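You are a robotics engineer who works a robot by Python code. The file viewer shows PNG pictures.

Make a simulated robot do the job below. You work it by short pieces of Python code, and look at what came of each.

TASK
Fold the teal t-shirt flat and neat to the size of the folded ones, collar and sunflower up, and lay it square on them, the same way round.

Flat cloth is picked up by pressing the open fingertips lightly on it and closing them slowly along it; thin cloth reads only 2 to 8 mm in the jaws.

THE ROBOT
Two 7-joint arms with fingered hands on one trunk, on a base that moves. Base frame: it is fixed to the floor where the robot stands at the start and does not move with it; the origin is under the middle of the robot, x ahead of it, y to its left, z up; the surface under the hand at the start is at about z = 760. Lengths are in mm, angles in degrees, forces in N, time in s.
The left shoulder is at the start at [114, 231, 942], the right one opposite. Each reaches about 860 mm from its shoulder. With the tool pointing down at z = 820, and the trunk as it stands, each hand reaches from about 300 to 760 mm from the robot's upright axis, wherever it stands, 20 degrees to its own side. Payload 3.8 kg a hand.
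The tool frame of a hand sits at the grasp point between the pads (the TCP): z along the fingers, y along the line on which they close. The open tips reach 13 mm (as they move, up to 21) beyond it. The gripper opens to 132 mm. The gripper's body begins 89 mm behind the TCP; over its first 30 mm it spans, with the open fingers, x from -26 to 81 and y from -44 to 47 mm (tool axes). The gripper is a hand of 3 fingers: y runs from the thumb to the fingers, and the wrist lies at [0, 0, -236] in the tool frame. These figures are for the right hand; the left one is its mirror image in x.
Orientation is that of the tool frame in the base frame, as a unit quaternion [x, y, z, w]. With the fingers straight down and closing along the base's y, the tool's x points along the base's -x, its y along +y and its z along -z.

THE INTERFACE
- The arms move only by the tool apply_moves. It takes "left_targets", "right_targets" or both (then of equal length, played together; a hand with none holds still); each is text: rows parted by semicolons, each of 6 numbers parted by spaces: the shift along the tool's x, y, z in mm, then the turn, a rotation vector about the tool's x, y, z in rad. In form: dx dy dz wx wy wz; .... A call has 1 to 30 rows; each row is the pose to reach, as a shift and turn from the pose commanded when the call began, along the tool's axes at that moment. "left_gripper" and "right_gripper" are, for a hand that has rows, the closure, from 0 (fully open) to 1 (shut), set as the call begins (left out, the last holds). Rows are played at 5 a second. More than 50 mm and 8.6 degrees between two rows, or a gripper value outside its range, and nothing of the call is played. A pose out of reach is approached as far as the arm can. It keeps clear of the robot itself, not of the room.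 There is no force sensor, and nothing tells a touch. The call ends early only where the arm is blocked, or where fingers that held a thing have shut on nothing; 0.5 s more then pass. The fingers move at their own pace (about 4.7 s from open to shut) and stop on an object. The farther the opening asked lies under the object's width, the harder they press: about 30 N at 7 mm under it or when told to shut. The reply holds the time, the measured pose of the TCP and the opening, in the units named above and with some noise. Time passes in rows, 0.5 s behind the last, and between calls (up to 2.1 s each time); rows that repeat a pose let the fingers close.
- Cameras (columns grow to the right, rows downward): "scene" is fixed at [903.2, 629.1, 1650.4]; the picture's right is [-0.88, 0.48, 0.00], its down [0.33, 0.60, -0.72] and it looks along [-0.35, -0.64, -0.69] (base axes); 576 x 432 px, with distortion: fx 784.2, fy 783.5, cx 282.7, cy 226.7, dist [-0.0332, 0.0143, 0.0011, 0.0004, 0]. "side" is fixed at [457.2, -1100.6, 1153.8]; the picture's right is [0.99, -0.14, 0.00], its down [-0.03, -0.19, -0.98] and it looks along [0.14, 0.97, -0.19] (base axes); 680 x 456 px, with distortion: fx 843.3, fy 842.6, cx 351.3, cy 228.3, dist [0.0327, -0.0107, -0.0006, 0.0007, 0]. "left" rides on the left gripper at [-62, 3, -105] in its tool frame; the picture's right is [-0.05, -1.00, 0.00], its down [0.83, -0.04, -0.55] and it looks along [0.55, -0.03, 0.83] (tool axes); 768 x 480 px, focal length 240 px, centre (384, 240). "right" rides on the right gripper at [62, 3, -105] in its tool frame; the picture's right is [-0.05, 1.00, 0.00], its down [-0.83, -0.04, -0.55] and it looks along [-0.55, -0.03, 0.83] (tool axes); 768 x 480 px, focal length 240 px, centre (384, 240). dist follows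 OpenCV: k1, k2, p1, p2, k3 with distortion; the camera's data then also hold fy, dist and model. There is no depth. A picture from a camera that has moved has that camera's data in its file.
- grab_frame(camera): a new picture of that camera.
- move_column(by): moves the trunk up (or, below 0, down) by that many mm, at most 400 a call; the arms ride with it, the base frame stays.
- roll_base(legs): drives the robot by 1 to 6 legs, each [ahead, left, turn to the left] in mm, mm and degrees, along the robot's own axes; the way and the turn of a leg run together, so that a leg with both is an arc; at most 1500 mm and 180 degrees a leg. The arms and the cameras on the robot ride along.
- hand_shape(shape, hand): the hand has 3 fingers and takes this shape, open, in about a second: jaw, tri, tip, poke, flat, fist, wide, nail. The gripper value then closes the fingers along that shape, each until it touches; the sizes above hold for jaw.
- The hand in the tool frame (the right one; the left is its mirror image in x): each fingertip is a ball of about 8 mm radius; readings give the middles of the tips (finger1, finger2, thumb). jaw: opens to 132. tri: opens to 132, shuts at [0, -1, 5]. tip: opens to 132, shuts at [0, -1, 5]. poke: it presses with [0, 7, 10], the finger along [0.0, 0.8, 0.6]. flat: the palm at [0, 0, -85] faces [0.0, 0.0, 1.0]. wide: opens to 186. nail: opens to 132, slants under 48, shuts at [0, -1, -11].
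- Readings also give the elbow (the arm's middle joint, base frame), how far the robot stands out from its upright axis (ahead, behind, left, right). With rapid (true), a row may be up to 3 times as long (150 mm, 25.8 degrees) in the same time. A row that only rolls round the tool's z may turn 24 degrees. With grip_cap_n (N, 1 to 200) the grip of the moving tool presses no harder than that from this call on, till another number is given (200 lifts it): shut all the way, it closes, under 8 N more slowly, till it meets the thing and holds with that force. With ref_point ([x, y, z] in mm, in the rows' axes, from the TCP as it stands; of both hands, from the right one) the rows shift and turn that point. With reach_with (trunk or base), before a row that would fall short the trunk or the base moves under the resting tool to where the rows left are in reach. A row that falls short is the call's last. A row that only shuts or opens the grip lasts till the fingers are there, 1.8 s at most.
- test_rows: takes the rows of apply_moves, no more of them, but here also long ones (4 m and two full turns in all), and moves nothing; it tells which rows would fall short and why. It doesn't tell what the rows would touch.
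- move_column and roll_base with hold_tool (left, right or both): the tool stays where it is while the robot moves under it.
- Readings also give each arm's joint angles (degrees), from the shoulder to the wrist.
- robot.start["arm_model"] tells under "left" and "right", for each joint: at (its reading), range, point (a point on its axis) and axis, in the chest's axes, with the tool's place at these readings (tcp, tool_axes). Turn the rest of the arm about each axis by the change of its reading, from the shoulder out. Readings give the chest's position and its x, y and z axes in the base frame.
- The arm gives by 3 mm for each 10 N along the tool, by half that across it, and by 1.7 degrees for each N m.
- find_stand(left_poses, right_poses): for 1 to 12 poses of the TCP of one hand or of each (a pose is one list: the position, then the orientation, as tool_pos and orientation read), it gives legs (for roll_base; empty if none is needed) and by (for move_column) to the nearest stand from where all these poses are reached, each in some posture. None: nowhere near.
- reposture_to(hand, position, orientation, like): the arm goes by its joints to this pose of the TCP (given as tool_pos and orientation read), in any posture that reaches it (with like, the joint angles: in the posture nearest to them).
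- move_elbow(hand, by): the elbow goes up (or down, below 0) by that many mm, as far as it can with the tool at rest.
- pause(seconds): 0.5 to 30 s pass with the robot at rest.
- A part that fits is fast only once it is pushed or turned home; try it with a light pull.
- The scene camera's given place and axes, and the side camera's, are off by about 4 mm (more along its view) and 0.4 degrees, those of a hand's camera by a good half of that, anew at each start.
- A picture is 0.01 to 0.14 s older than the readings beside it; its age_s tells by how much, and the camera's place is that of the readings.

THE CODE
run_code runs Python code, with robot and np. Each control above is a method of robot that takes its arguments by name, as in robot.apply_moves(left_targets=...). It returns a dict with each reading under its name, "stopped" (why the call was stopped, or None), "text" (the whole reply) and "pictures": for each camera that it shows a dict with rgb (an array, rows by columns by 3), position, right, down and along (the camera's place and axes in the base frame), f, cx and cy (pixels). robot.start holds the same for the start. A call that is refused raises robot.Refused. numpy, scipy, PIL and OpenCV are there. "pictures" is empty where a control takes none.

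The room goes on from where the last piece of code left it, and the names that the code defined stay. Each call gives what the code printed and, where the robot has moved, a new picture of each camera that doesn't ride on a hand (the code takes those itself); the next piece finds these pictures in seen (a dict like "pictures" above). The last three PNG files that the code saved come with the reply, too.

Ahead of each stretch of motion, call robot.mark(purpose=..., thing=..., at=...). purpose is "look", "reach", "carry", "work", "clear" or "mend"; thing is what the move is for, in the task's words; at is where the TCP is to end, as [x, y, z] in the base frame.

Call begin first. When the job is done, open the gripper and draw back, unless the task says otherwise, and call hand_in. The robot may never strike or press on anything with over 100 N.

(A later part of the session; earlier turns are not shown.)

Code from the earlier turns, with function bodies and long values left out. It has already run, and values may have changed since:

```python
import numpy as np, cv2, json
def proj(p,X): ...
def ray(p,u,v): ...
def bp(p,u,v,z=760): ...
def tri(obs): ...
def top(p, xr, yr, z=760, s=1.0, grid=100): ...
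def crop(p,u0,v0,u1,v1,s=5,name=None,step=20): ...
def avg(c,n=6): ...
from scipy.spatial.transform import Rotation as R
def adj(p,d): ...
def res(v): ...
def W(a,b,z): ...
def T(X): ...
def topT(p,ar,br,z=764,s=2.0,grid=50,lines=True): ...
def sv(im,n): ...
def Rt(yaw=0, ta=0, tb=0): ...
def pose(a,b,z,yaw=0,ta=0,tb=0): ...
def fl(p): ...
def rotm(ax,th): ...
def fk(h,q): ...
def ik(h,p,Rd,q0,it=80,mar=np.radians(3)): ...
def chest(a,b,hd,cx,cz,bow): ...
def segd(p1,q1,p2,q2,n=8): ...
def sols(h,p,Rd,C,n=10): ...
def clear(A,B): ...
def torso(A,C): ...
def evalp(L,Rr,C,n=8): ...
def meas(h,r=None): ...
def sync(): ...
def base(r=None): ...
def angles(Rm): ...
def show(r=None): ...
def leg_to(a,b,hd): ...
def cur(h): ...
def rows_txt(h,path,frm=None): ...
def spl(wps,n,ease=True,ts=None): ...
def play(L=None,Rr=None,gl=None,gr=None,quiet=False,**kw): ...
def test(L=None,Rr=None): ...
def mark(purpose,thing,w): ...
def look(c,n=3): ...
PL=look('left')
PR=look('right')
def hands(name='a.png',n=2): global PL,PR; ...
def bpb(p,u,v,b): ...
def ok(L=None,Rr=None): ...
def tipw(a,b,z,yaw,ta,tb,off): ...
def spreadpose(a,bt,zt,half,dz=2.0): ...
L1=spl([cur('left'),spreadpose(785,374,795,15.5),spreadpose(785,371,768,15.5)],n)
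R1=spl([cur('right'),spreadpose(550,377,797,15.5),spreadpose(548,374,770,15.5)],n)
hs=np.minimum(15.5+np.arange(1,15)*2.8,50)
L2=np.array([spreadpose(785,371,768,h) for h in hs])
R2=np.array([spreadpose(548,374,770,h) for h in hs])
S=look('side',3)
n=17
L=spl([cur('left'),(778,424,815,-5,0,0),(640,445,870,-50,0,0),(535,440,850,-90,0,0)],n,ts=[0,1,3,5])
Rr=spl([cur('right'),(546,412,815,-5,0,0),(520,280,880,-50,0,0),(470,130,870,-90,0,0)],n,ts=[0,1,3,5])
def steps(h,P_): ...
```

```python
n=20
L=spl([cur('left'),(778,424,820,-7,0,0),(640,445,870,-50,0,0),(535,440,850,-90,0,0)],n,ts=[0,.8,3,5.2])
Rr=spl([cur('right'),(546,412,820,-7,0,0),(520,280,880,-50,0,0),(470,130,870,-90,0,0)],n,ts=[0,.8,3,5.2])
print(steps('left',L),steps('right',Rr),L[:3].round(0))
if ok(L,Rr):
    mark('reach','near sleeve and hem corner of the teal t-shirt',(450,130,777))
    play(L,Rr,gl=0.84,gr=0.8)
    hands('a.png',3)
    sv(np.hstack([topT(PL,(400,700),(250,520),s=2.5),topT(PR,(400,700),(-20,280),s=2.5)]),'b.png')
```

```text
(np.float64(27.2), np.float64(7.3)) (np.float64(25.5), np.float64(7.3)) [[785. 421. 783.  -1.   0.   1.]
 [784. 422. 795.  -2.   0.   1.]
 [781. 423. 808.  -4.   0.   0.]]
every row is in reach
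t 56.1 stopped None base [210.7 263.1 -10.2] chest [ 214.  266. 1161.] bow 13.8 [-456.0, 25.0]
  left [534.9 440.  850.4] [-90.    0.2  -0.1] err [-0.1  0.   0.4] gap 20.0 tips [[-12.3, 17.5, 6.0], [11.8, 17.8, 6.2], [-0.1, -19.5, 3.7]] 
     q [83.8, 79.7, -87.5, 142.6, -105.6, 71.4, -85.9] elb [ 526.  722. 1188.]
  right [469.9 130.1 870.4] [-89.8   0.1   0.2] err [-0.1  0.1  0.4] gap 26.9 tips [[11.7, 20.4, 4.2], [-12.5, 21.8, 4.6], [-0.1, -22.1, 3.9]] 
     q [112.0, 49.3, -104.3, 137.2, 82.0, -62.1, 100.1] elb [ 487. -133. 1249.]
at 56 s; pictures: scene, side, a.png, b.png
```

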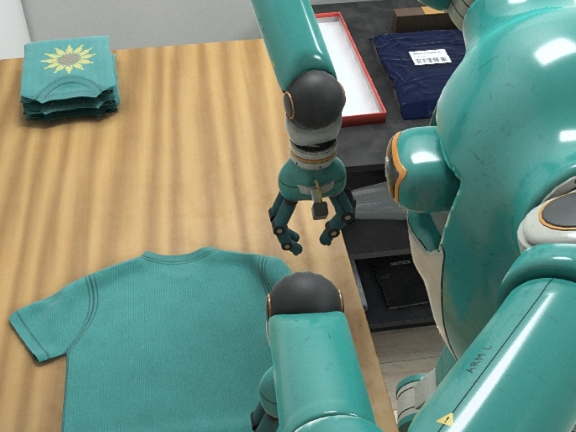

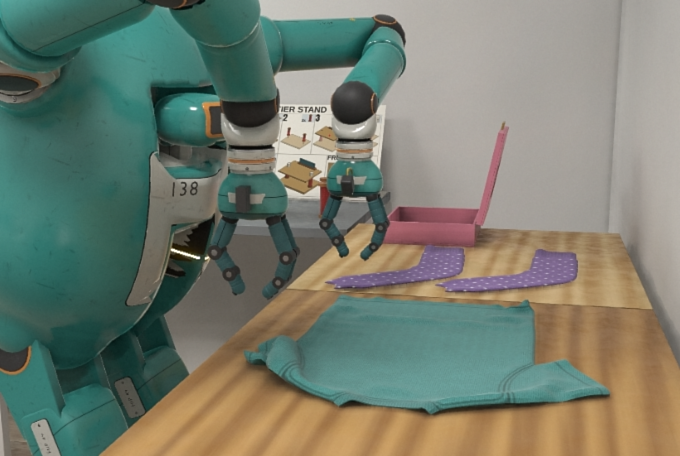

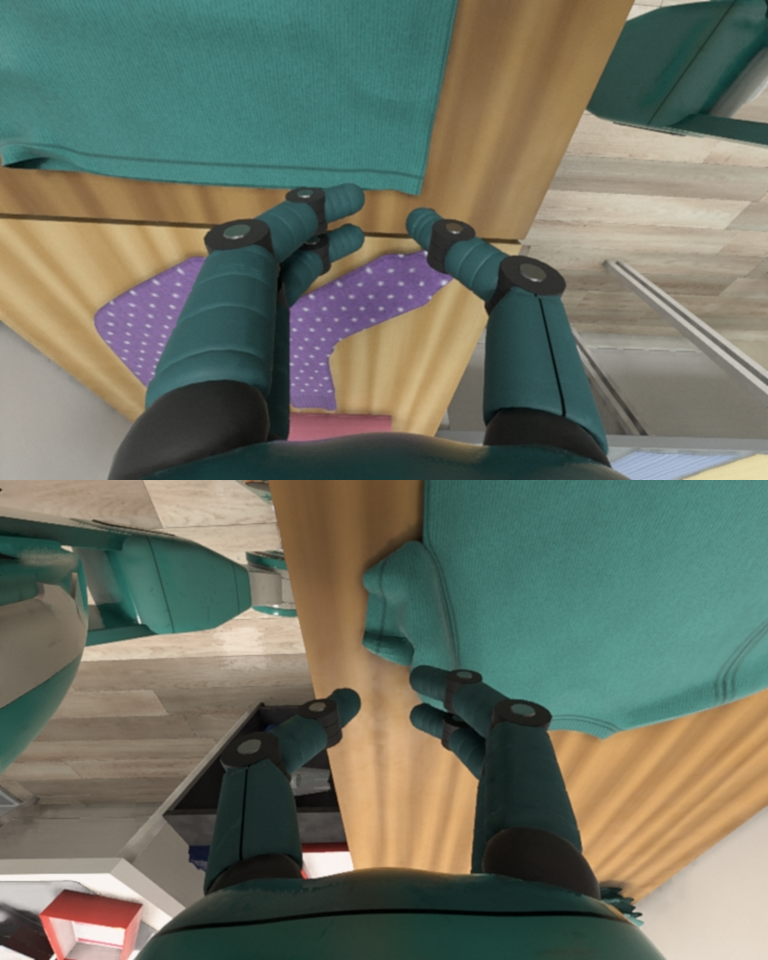

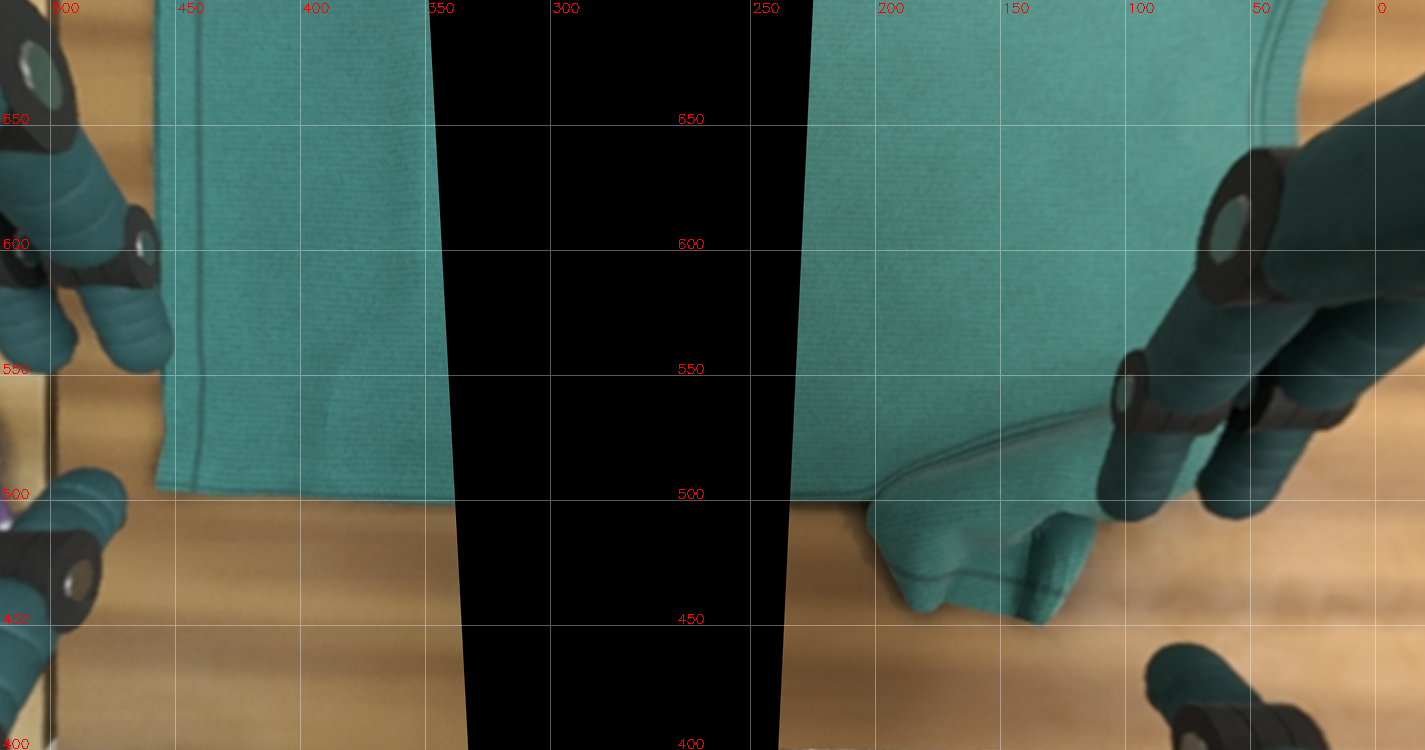

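```python
PR=look('right',6)
S=look('side',5); C=look('scene',5)
sv(np.hstack([crop(PR,340,40,480,200,6,None,10),crop(S,230,310,345,430,8,None,10)]),'a.png')
sv(topT(S,(400,960),(-30,500),s=2),'b.png'); sv(topT(C,(400,960),(-30,500),s=2),'c.png')
```

```text
at 56 s; pictures: a.png, b.png, c.png
```

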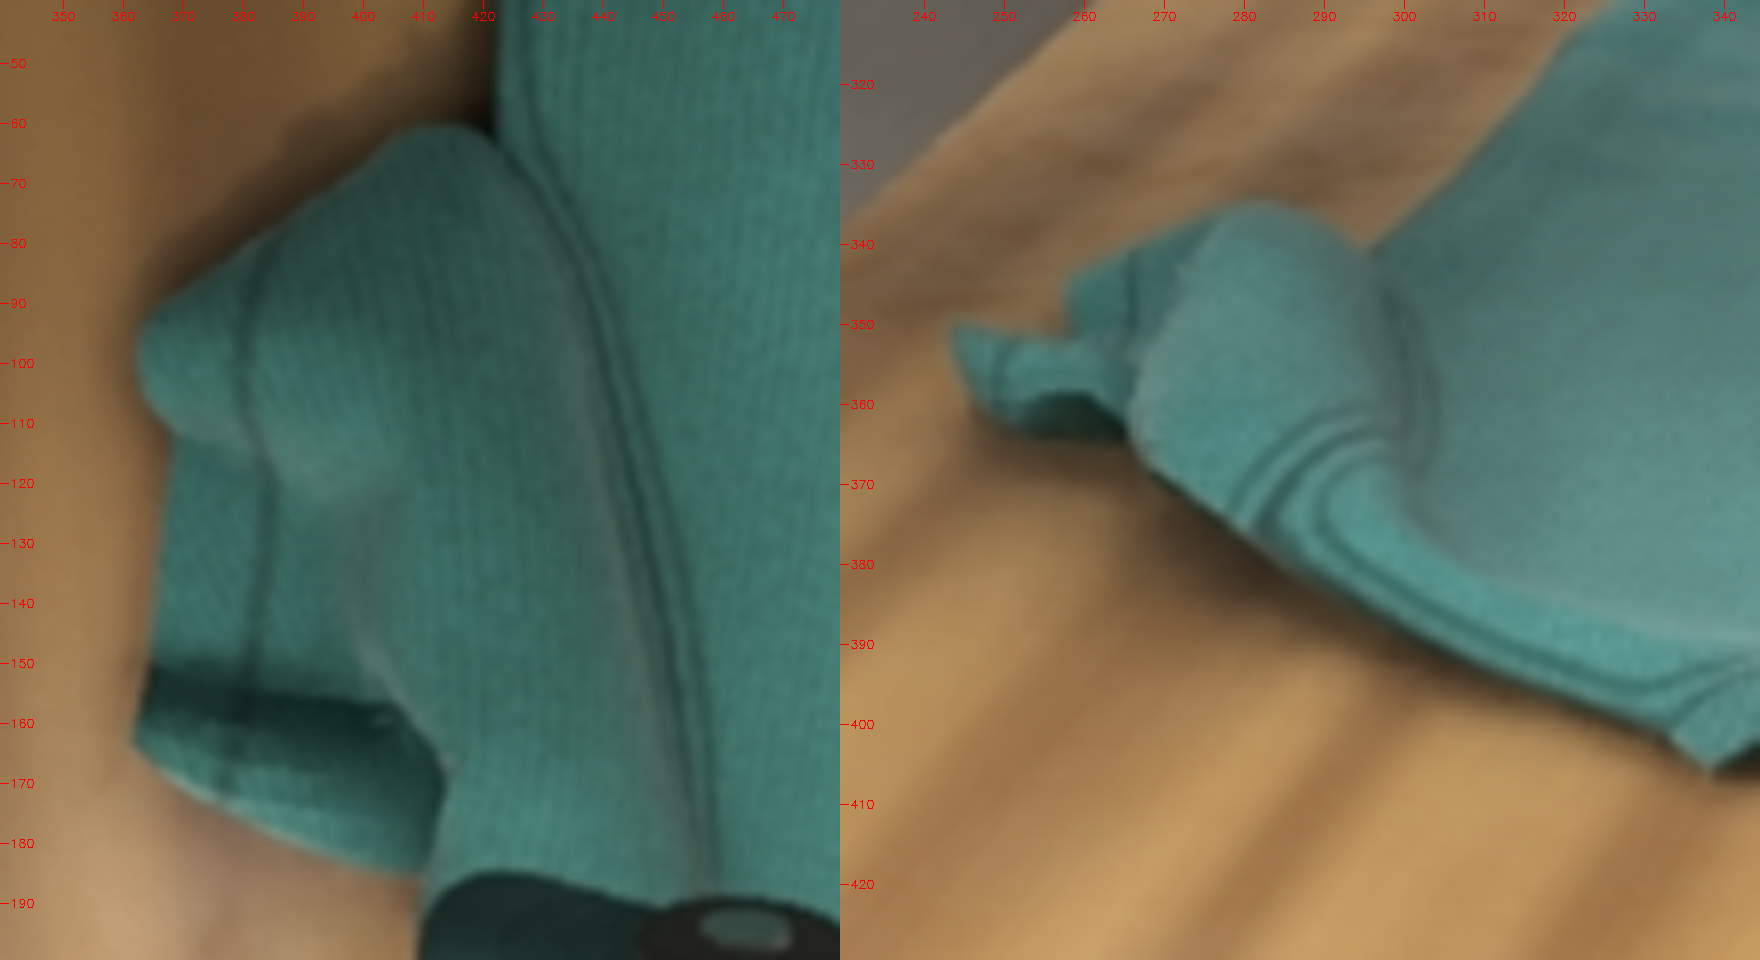

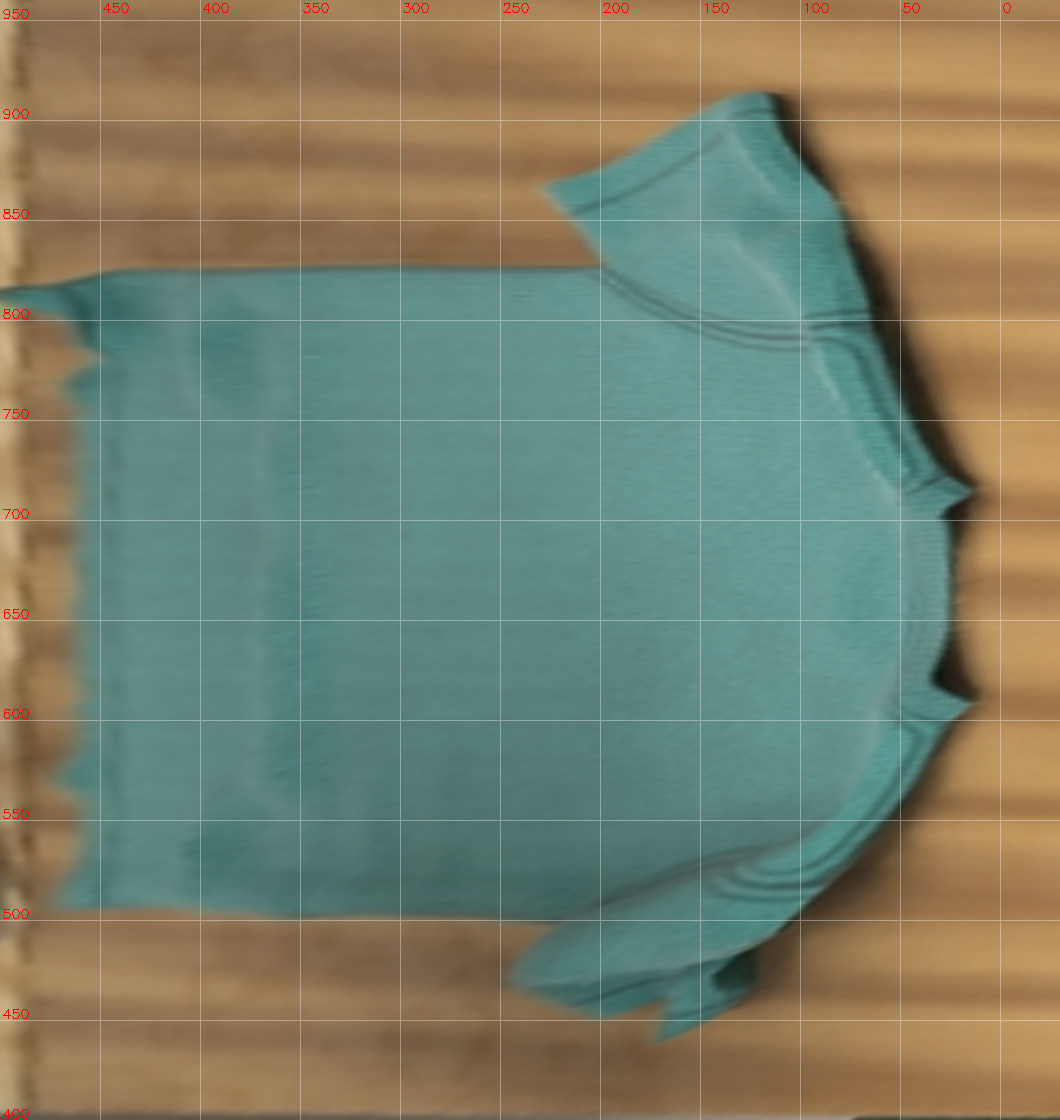

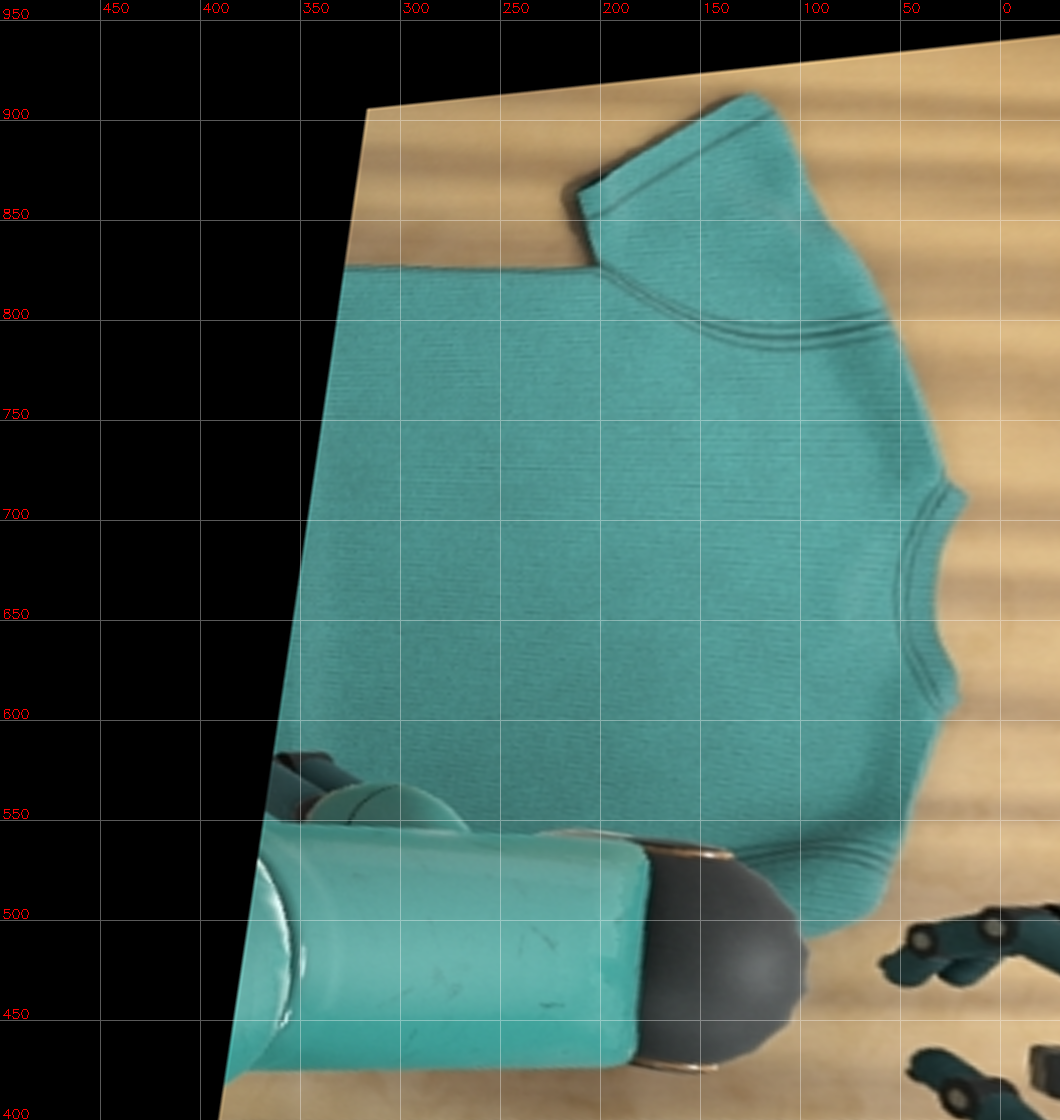

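```python
def jawpose(pf,pt,z,tilt=0.0):
    # fingers' middle at pf, thumb at pt (a,b)
    pf=np.array(pf,float);pt=np.array(pt,float); d=pf-pt; yaw=np.degrees(np.arctan2(-d[0],d[1])); c=(pf+pt)/2; u=d/np.linalg.norm(d)
    return np.array([c[0],c[1],z,yaw,tilt*u[0],tilt*u[1]])
def g_of(gap): return float(np.clip(1-gap/132,0,1))
A0=jawpose((541,175),(464,147),773.5,0.8); print(A0)
n=10
R1=spl([cur('right'),A0+[0,0,50,0,0,0],A0],n,ts=[0,1.2,2.2])
L1=spl([cur('left'),(520,436,815,-90,1,0),(519.5,436,773,-90,1.5,0)],n,ts=[0,1.2,2.2])
R2=np.array([jawpose((541,175),np.array((464,147))+np.array((-35,-1))*min(1,k/6.2),773.5,0.8) for k in range(1,9)])
if ok(np.r_[L1,[L1[-1]]*8],np.r_[R1,R2]):
    mark('mend','bunched near sleeve of the teal t-shirt',A0)
    play(L1,R1,gr=g_of(65))
    hands('a.png'); S=look('side',3); crop(S,200,260,440,420,6,'b.png')
```

```text
[ 5.02500000e+02  1.61000000e+02  7.73500000e+02 -7.00168935e+01
  7.51834739e-01  2.73394450e-01]
every row is in reach
t 58.6 stopped None base [210.7 262.9 -10.2] chest [ 212.  266. 1162.] bow 13.6 [-456.0, 25.0]
  left [519.7 435.7 774.5] [-89.9   1.6  -0.3] err [ 0.2 -0.3  1.5] gap 20.5 tips [[-12.0, 18.5, 5.2], [11.9, 17.4, 5.1], [-0.1, -19.5, 3.7]] 
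     q [74.2, 72.0, -93.7, 138.9, -123.4, 68.4, -79.1] elb [ 536.  708. 1135.]
  right [502.9 161.  776.9] [-70.    0.9   0.2] err [0.4 0.  3.4] gap 64.9 tips [[11.7, 39.8, 4.6], [-12.5, 40.7, 6.3], [0.2, -42.1, 4.2]] 
     q [102.6, 36.4, -109.9, 121.8, 71.6, -57.5, 81.4] elb [ 518.  -87. 1180.]
at 59 s; pictures: scene, side, a.png, b.png
```

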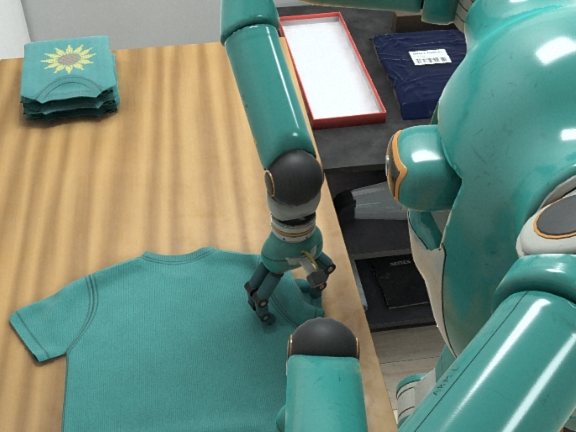

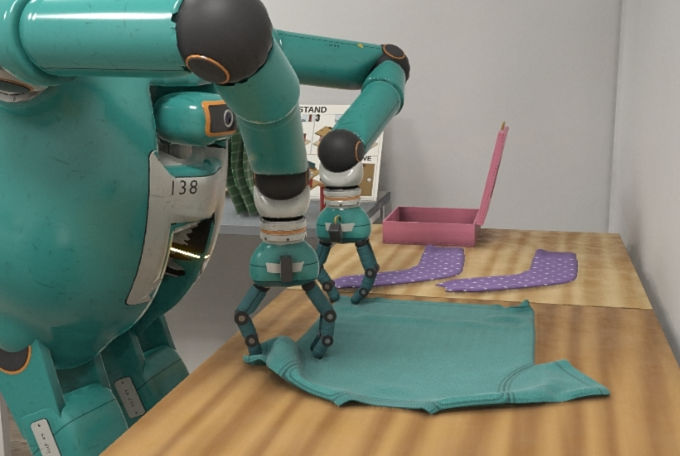

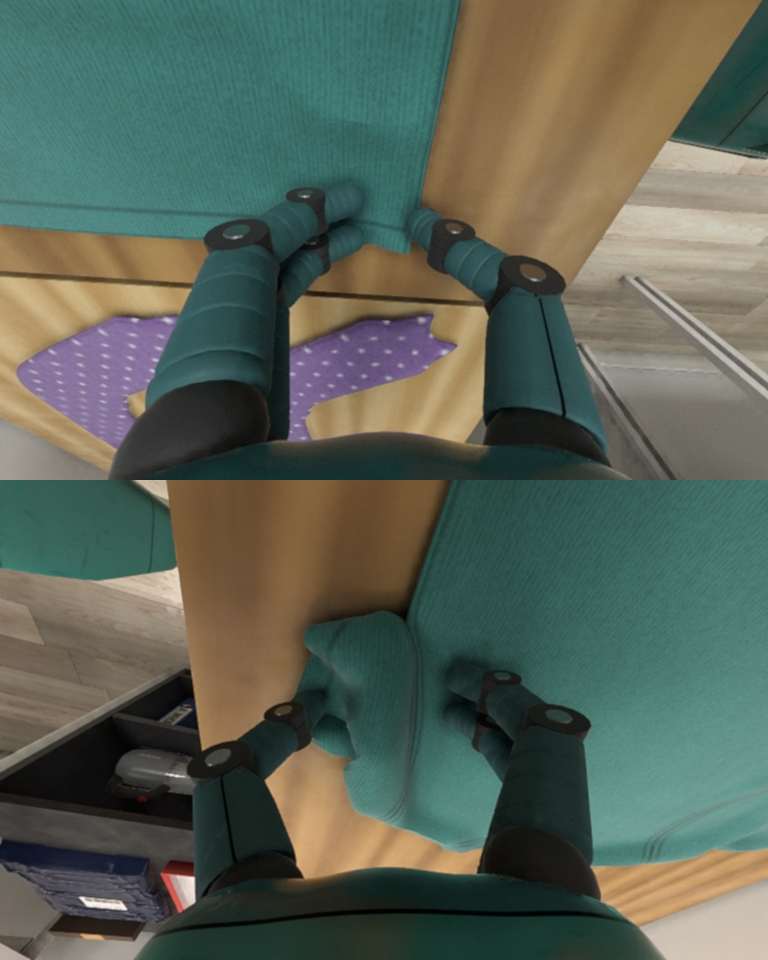

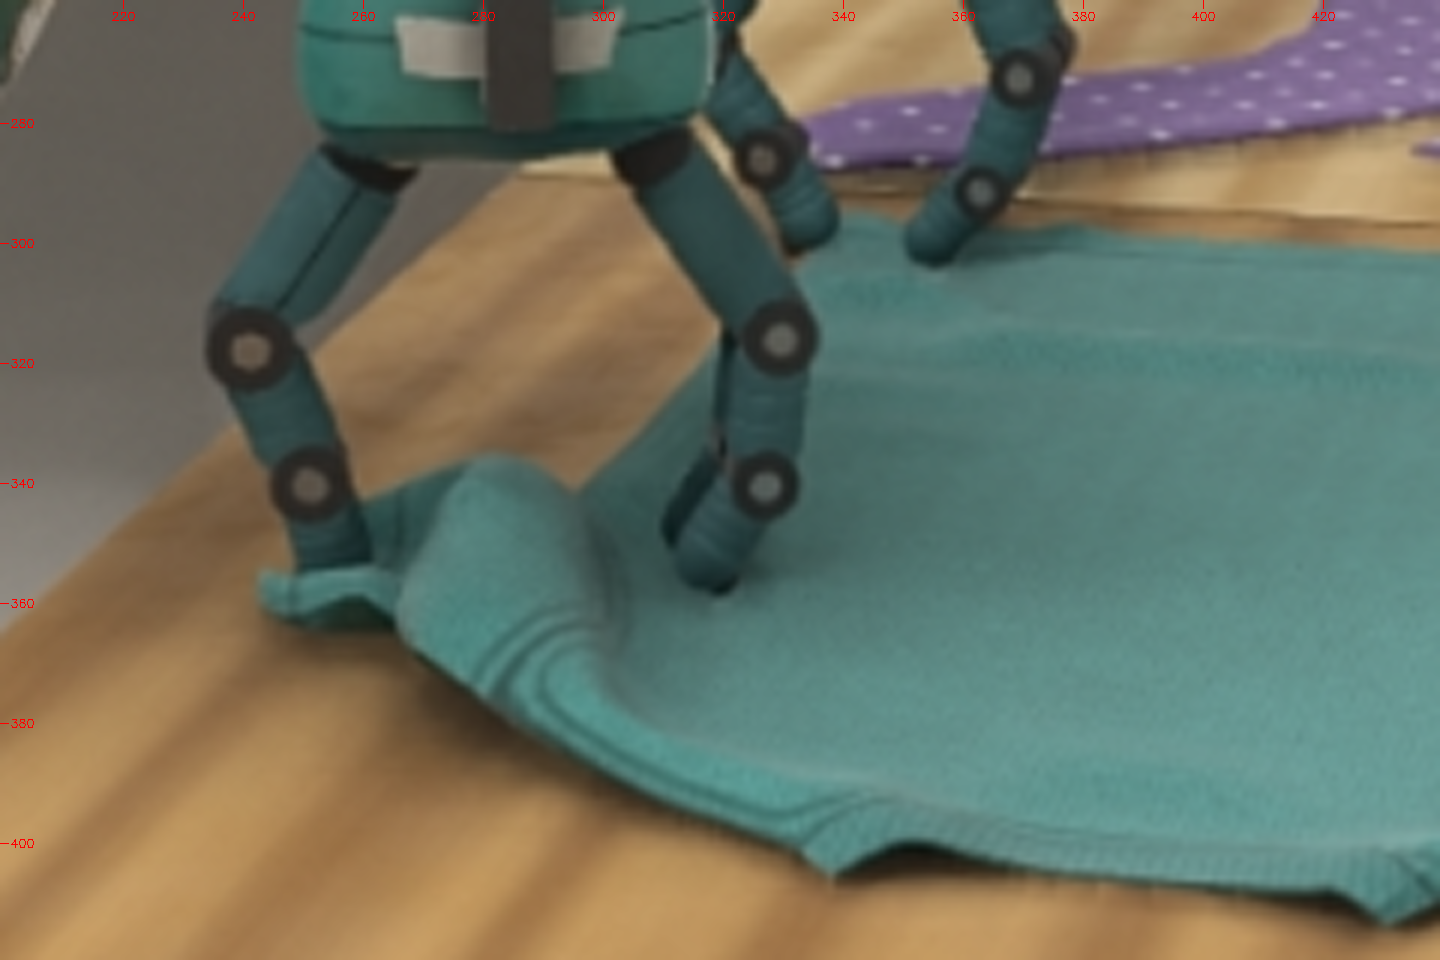

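```python
play(None,R2,gr=g_of(99))
hands('a.png'); S=look('side',3); crop(S,200,260,440,420,6,'b.png'); sv(topT(PR,(380,640),(20,280),s=3),'c.png')
```

```text
t 60.7 stopped None base [210.6 263.  -10.2] chest [ 212.  266. 1162.] bow 13.6 [-456.0, 25.0]
  left [519.6 435.7 774.5] [-90.    1.6  -0.3] err [ 0.1 -0.3  1.5] gap 20.9 tips [[-12.4, 18.5, 4.7], [12.1, 18.7, 4.8], [-0.1, -19.5, 3.7]] 
     q [74.3, 72.0, -93.7, 139.1, -123.4, 68.5, -79.0] elb [ 537.  708. 1135.]
  right [486.5 160.9 776.4] [-75.2   1.1   0.2] err [1.5 0.4 2.9] gap 35.0 tips [[11.1, 28.1, 4.1], [-12.2, 29.2, 5.0], [-0.2, -18.1, 1.5]] 
     q [101.3, 36.5, -109.4, 125.0, 68.4, -59.5, 90.4] elb [ 517.  -90. 1173.]
at 61 s; pictures: scene, side, a.png, b.png, c.png
```

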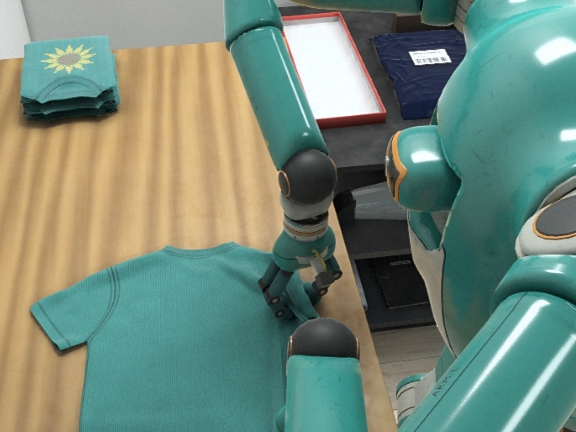

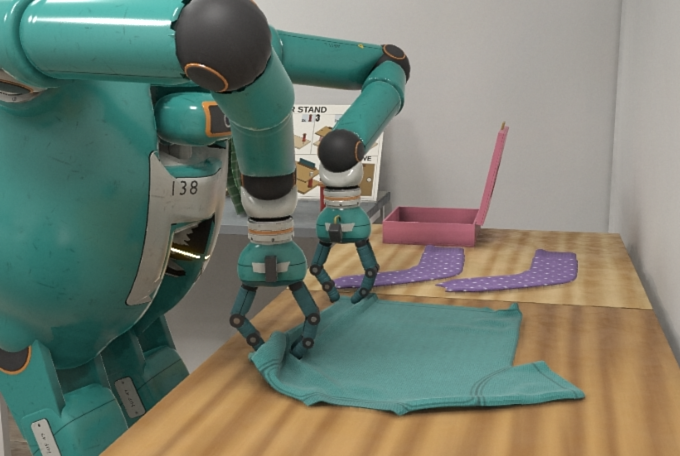

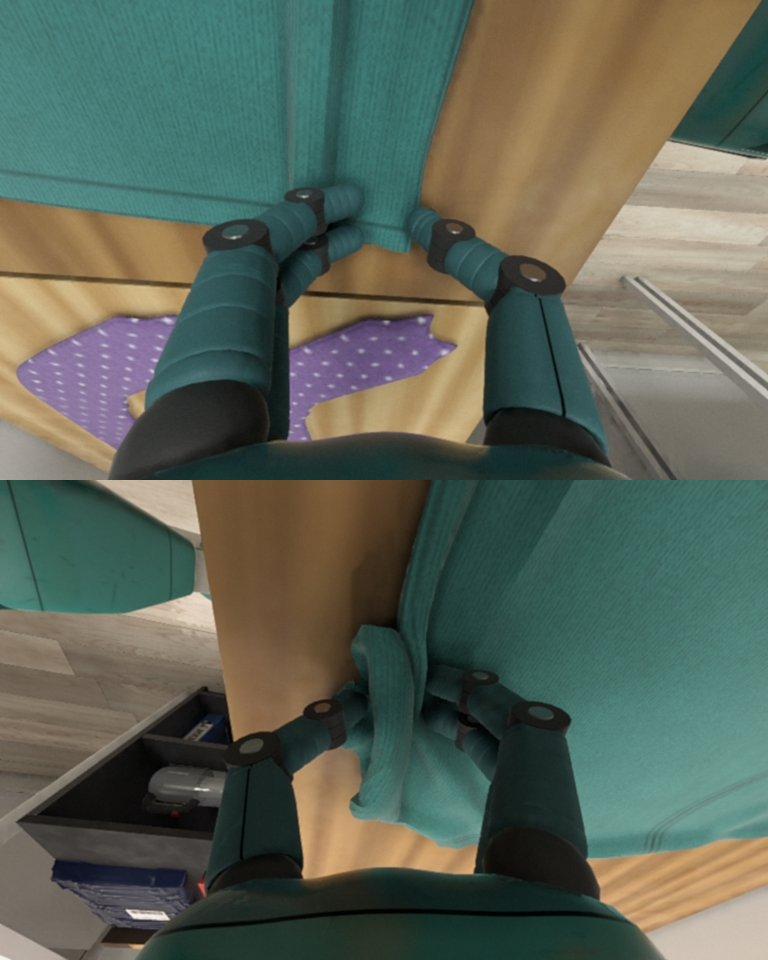

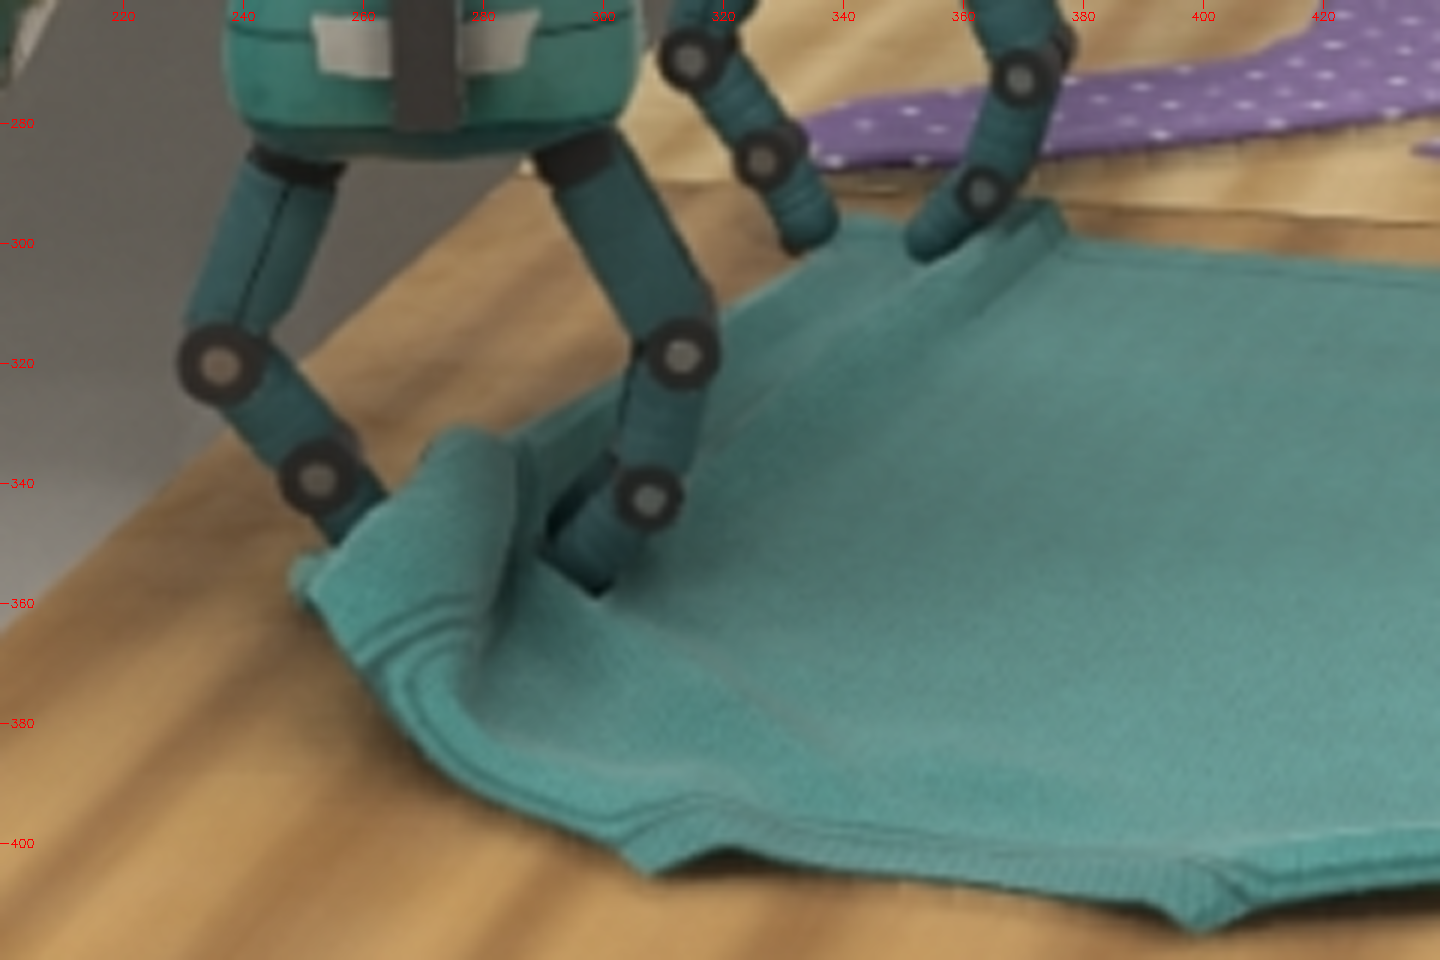

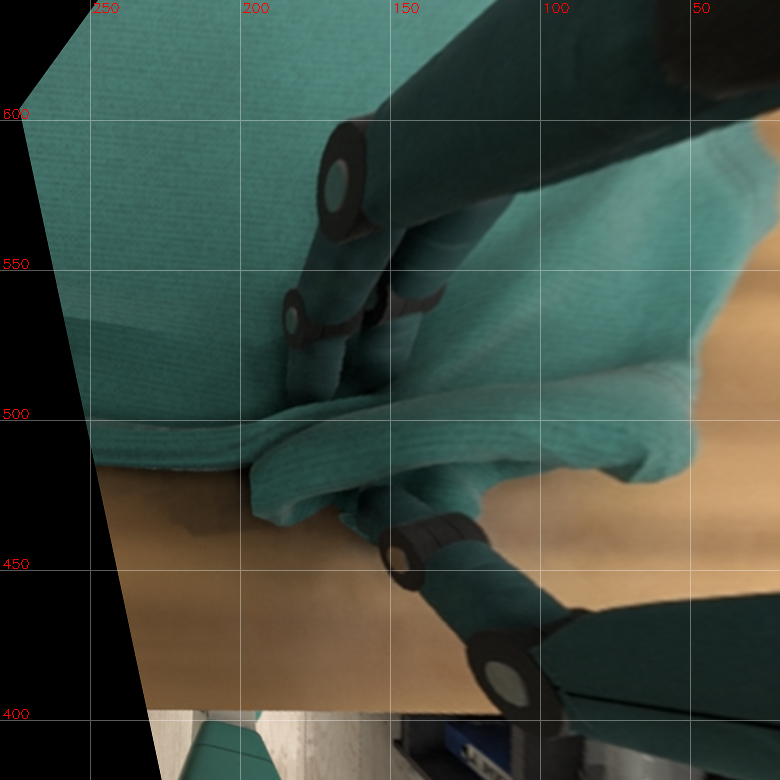

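```python
c=cur('right')
R3=np.array([c+[0,0,dz,0,0,0] for dz in [1,1.6,2,2.2,2.3,2.3,2.3,2.3,2.3,2.3]])
r=play(None,R3,gr=g_of(99)); print(r['text'][:200])
hands('a.png'); S=look('side',3); crop(S,200,260,440,420,6,'b.png'); sv(topT(PR,(380,640),(20,280),s=3),'c.png')
```

```text
t 62.9 stopped None base [210.7 263.1 -10.2] chest [ 213.  267. 1162.] bow 13.6 [-456.0, 25.0]
  left [519.6 435.7 774.6] [-90.    1.6  -0.3] err [ 0.1 -0.3  1.6] gap 20.7 tips [[-11.7, 17.8, 5.1], [12.1, 18.7, 4.8], [-0.1, -19.5, 3.7]] 
     q [74.3, 72.0, -93.7, 139.1, -123.4, 68.5, -79.0] elb [ 537.  708. 1135.]
  right [486.2 160.6 777. ] [-75.2   0.9   0.2] err [1.2 0.1 1.2] gap 34.5 tips [[12.6, 28.2, 4.9], [-12.2, 29.2, 5.0], [0.3, -20.4, 3.0]] 
     q [101.4, 36.6, -109.3, 124.9, 68.9, -59.4, 90.0] elb [ 517.  -90. 1174.]
clock: 62.9
left_tool_pos: [639.7, 225.0, 774.6]
left_orientation: [0.822, 0.569, 0.006, 0.013]
left_finger_gap: 20.7
left_shape: jaw
left_fingertips: [[-11.7, 17.8, 5.1], [12.1, 18.7, 4.8], [-0.1, -1
at 63 s; pictures: scene, side, a.png, b.png, c.png
```

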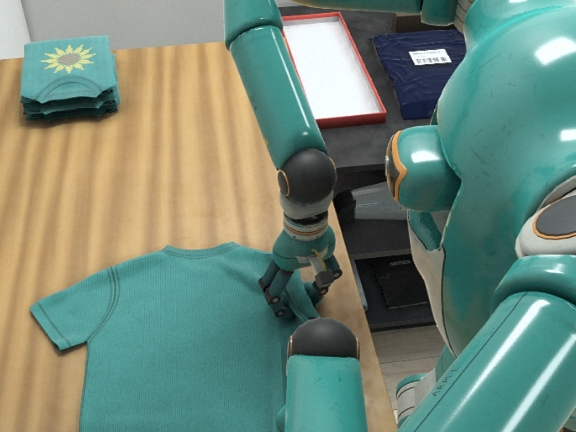

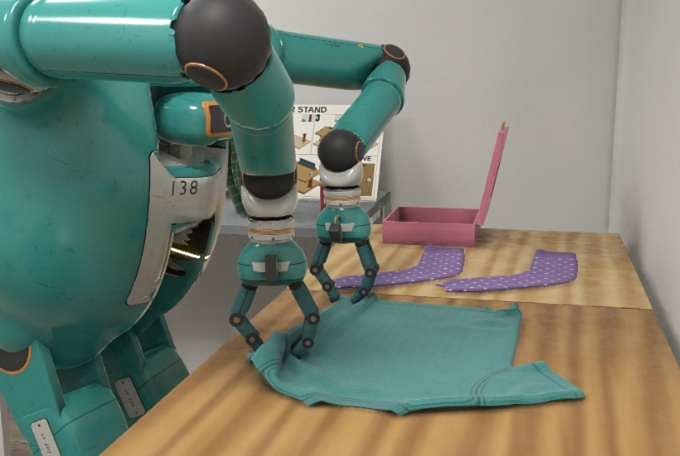

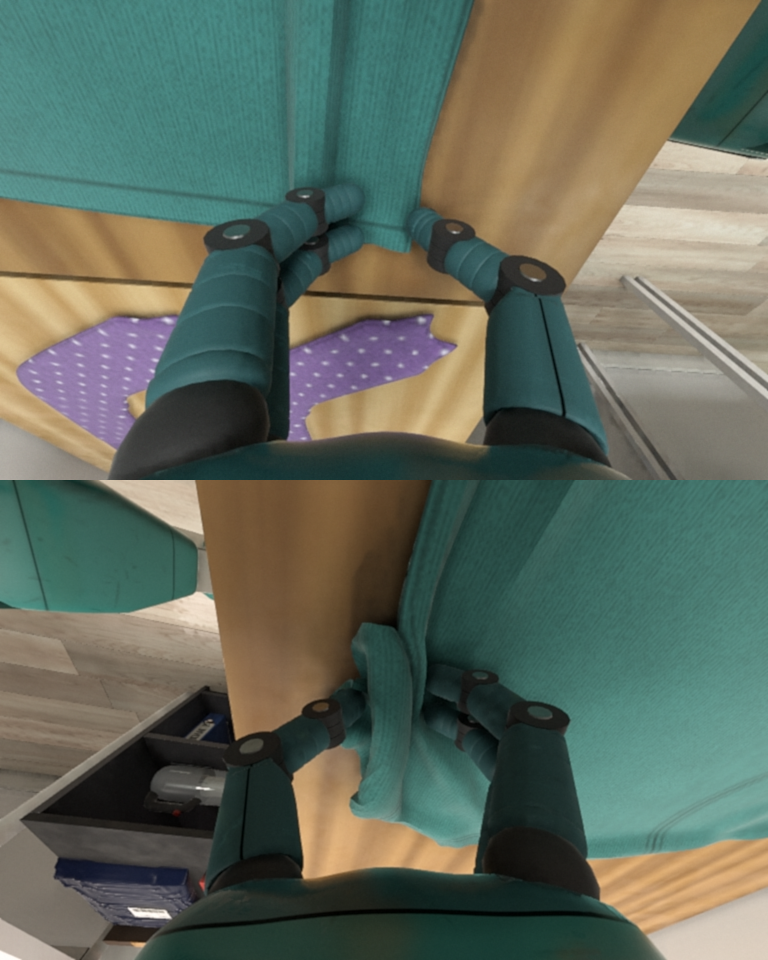

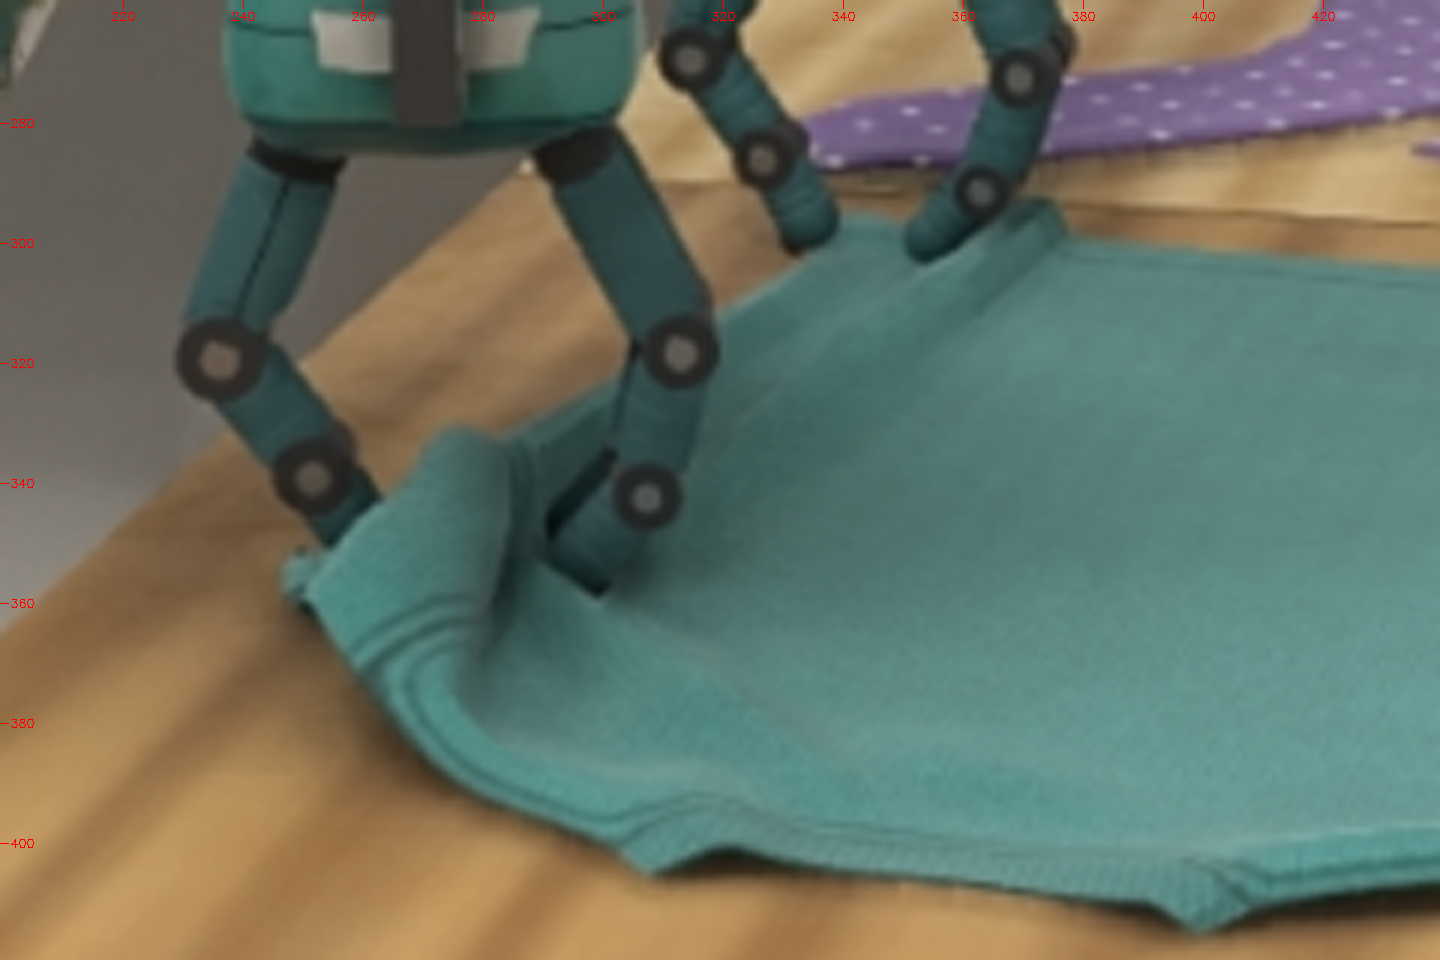

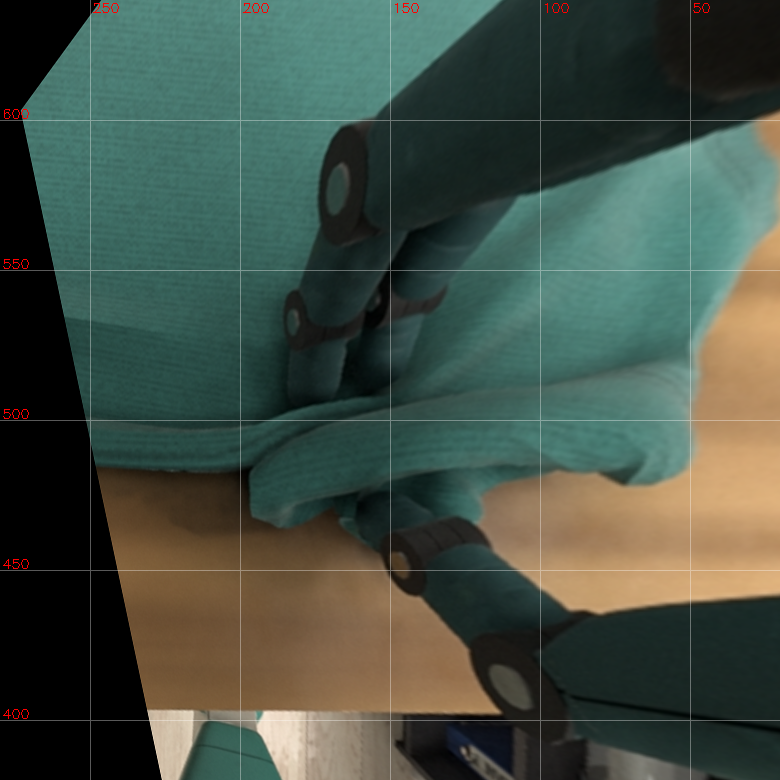

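```python
print(g_of(99),g_of(65)); print(r['text']); print([k for k in r])
PR=look('right',5); crop(PR,250,110,560,360,5,'a.png')
C=look('scene',5); crop(C,240,220,360,330,9,'b.png',10)
```

```text
0.25 0.5075757575757576
clock: 62.9
left_tool_pos: [639.7, 225.0, 774.6]
left_orientation: [0.822, 0.569, 0.006, 0.013]
left_finger_gap: 20.7
left_shape: jaw
left_fingertips: [[-11.7, 17.8, 5.1], [12.1, 18.7, 4.8], [-0.1, -19.5, 3.7]]
left_joint angles: [74.3, 72.0, -93.7, 139.1, -123.4, 68.5, -79.0]
left_elbow: [752.1, 474.0, 1134.9]
right_tool_pos: [511.6, -20.7, 777.0]
right_orientation: [0.742, 0.67, 0.005, 0.006]
right_finger_gap: 34.5
right_shape: jaw
right_fingertips: [[12.6, 28.2, 4.9], [-12.2, 29.2, 5.0], [0.3, -20.4, 3.0]]
right_joint angles: [101.4, 36.6, -109.3, 124.9, 68.9, -59.4, 90.0]
right_elbow: [452.1, -266.0, 1174.2]
right joints allow a turn about the tool's z of: [110.0, -320.0]
trunk travel left (down, up): [-456.0, 25.0]
robot x, y, heading: [289.8, 172.1, -30.8]
stands out: [430.0, 280.0, 560.0, 370.0]
chest position: [292.9, 174.7, 1161.6]
chest axes: [[0.8355, -0.4964, -0.2358], [0.5108, 0.8597, 0.0], [0.2027, -0.1204, 0.9718]]
['stopped', 'text', 'clock', 'left_tool_pos', 'left_orientation', 'left_finger_gap', 'left_shape', 'left_fingertips', 'left_joint angles', 'left_elbow', 'right_tool_pos', 'right_orientation', 'right_finger_gap', 'right_shape', 'right_fingertips', 'right_joint angles', 'right_elbow', "right joints allow a turn about the tool's z of", 'trunk travel left (down, up)', 'robot x, y, heading', 'stands out', 'chest position', 'chest axes', 'pictures']
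at 63 s; pictures: a.png, b.png
```

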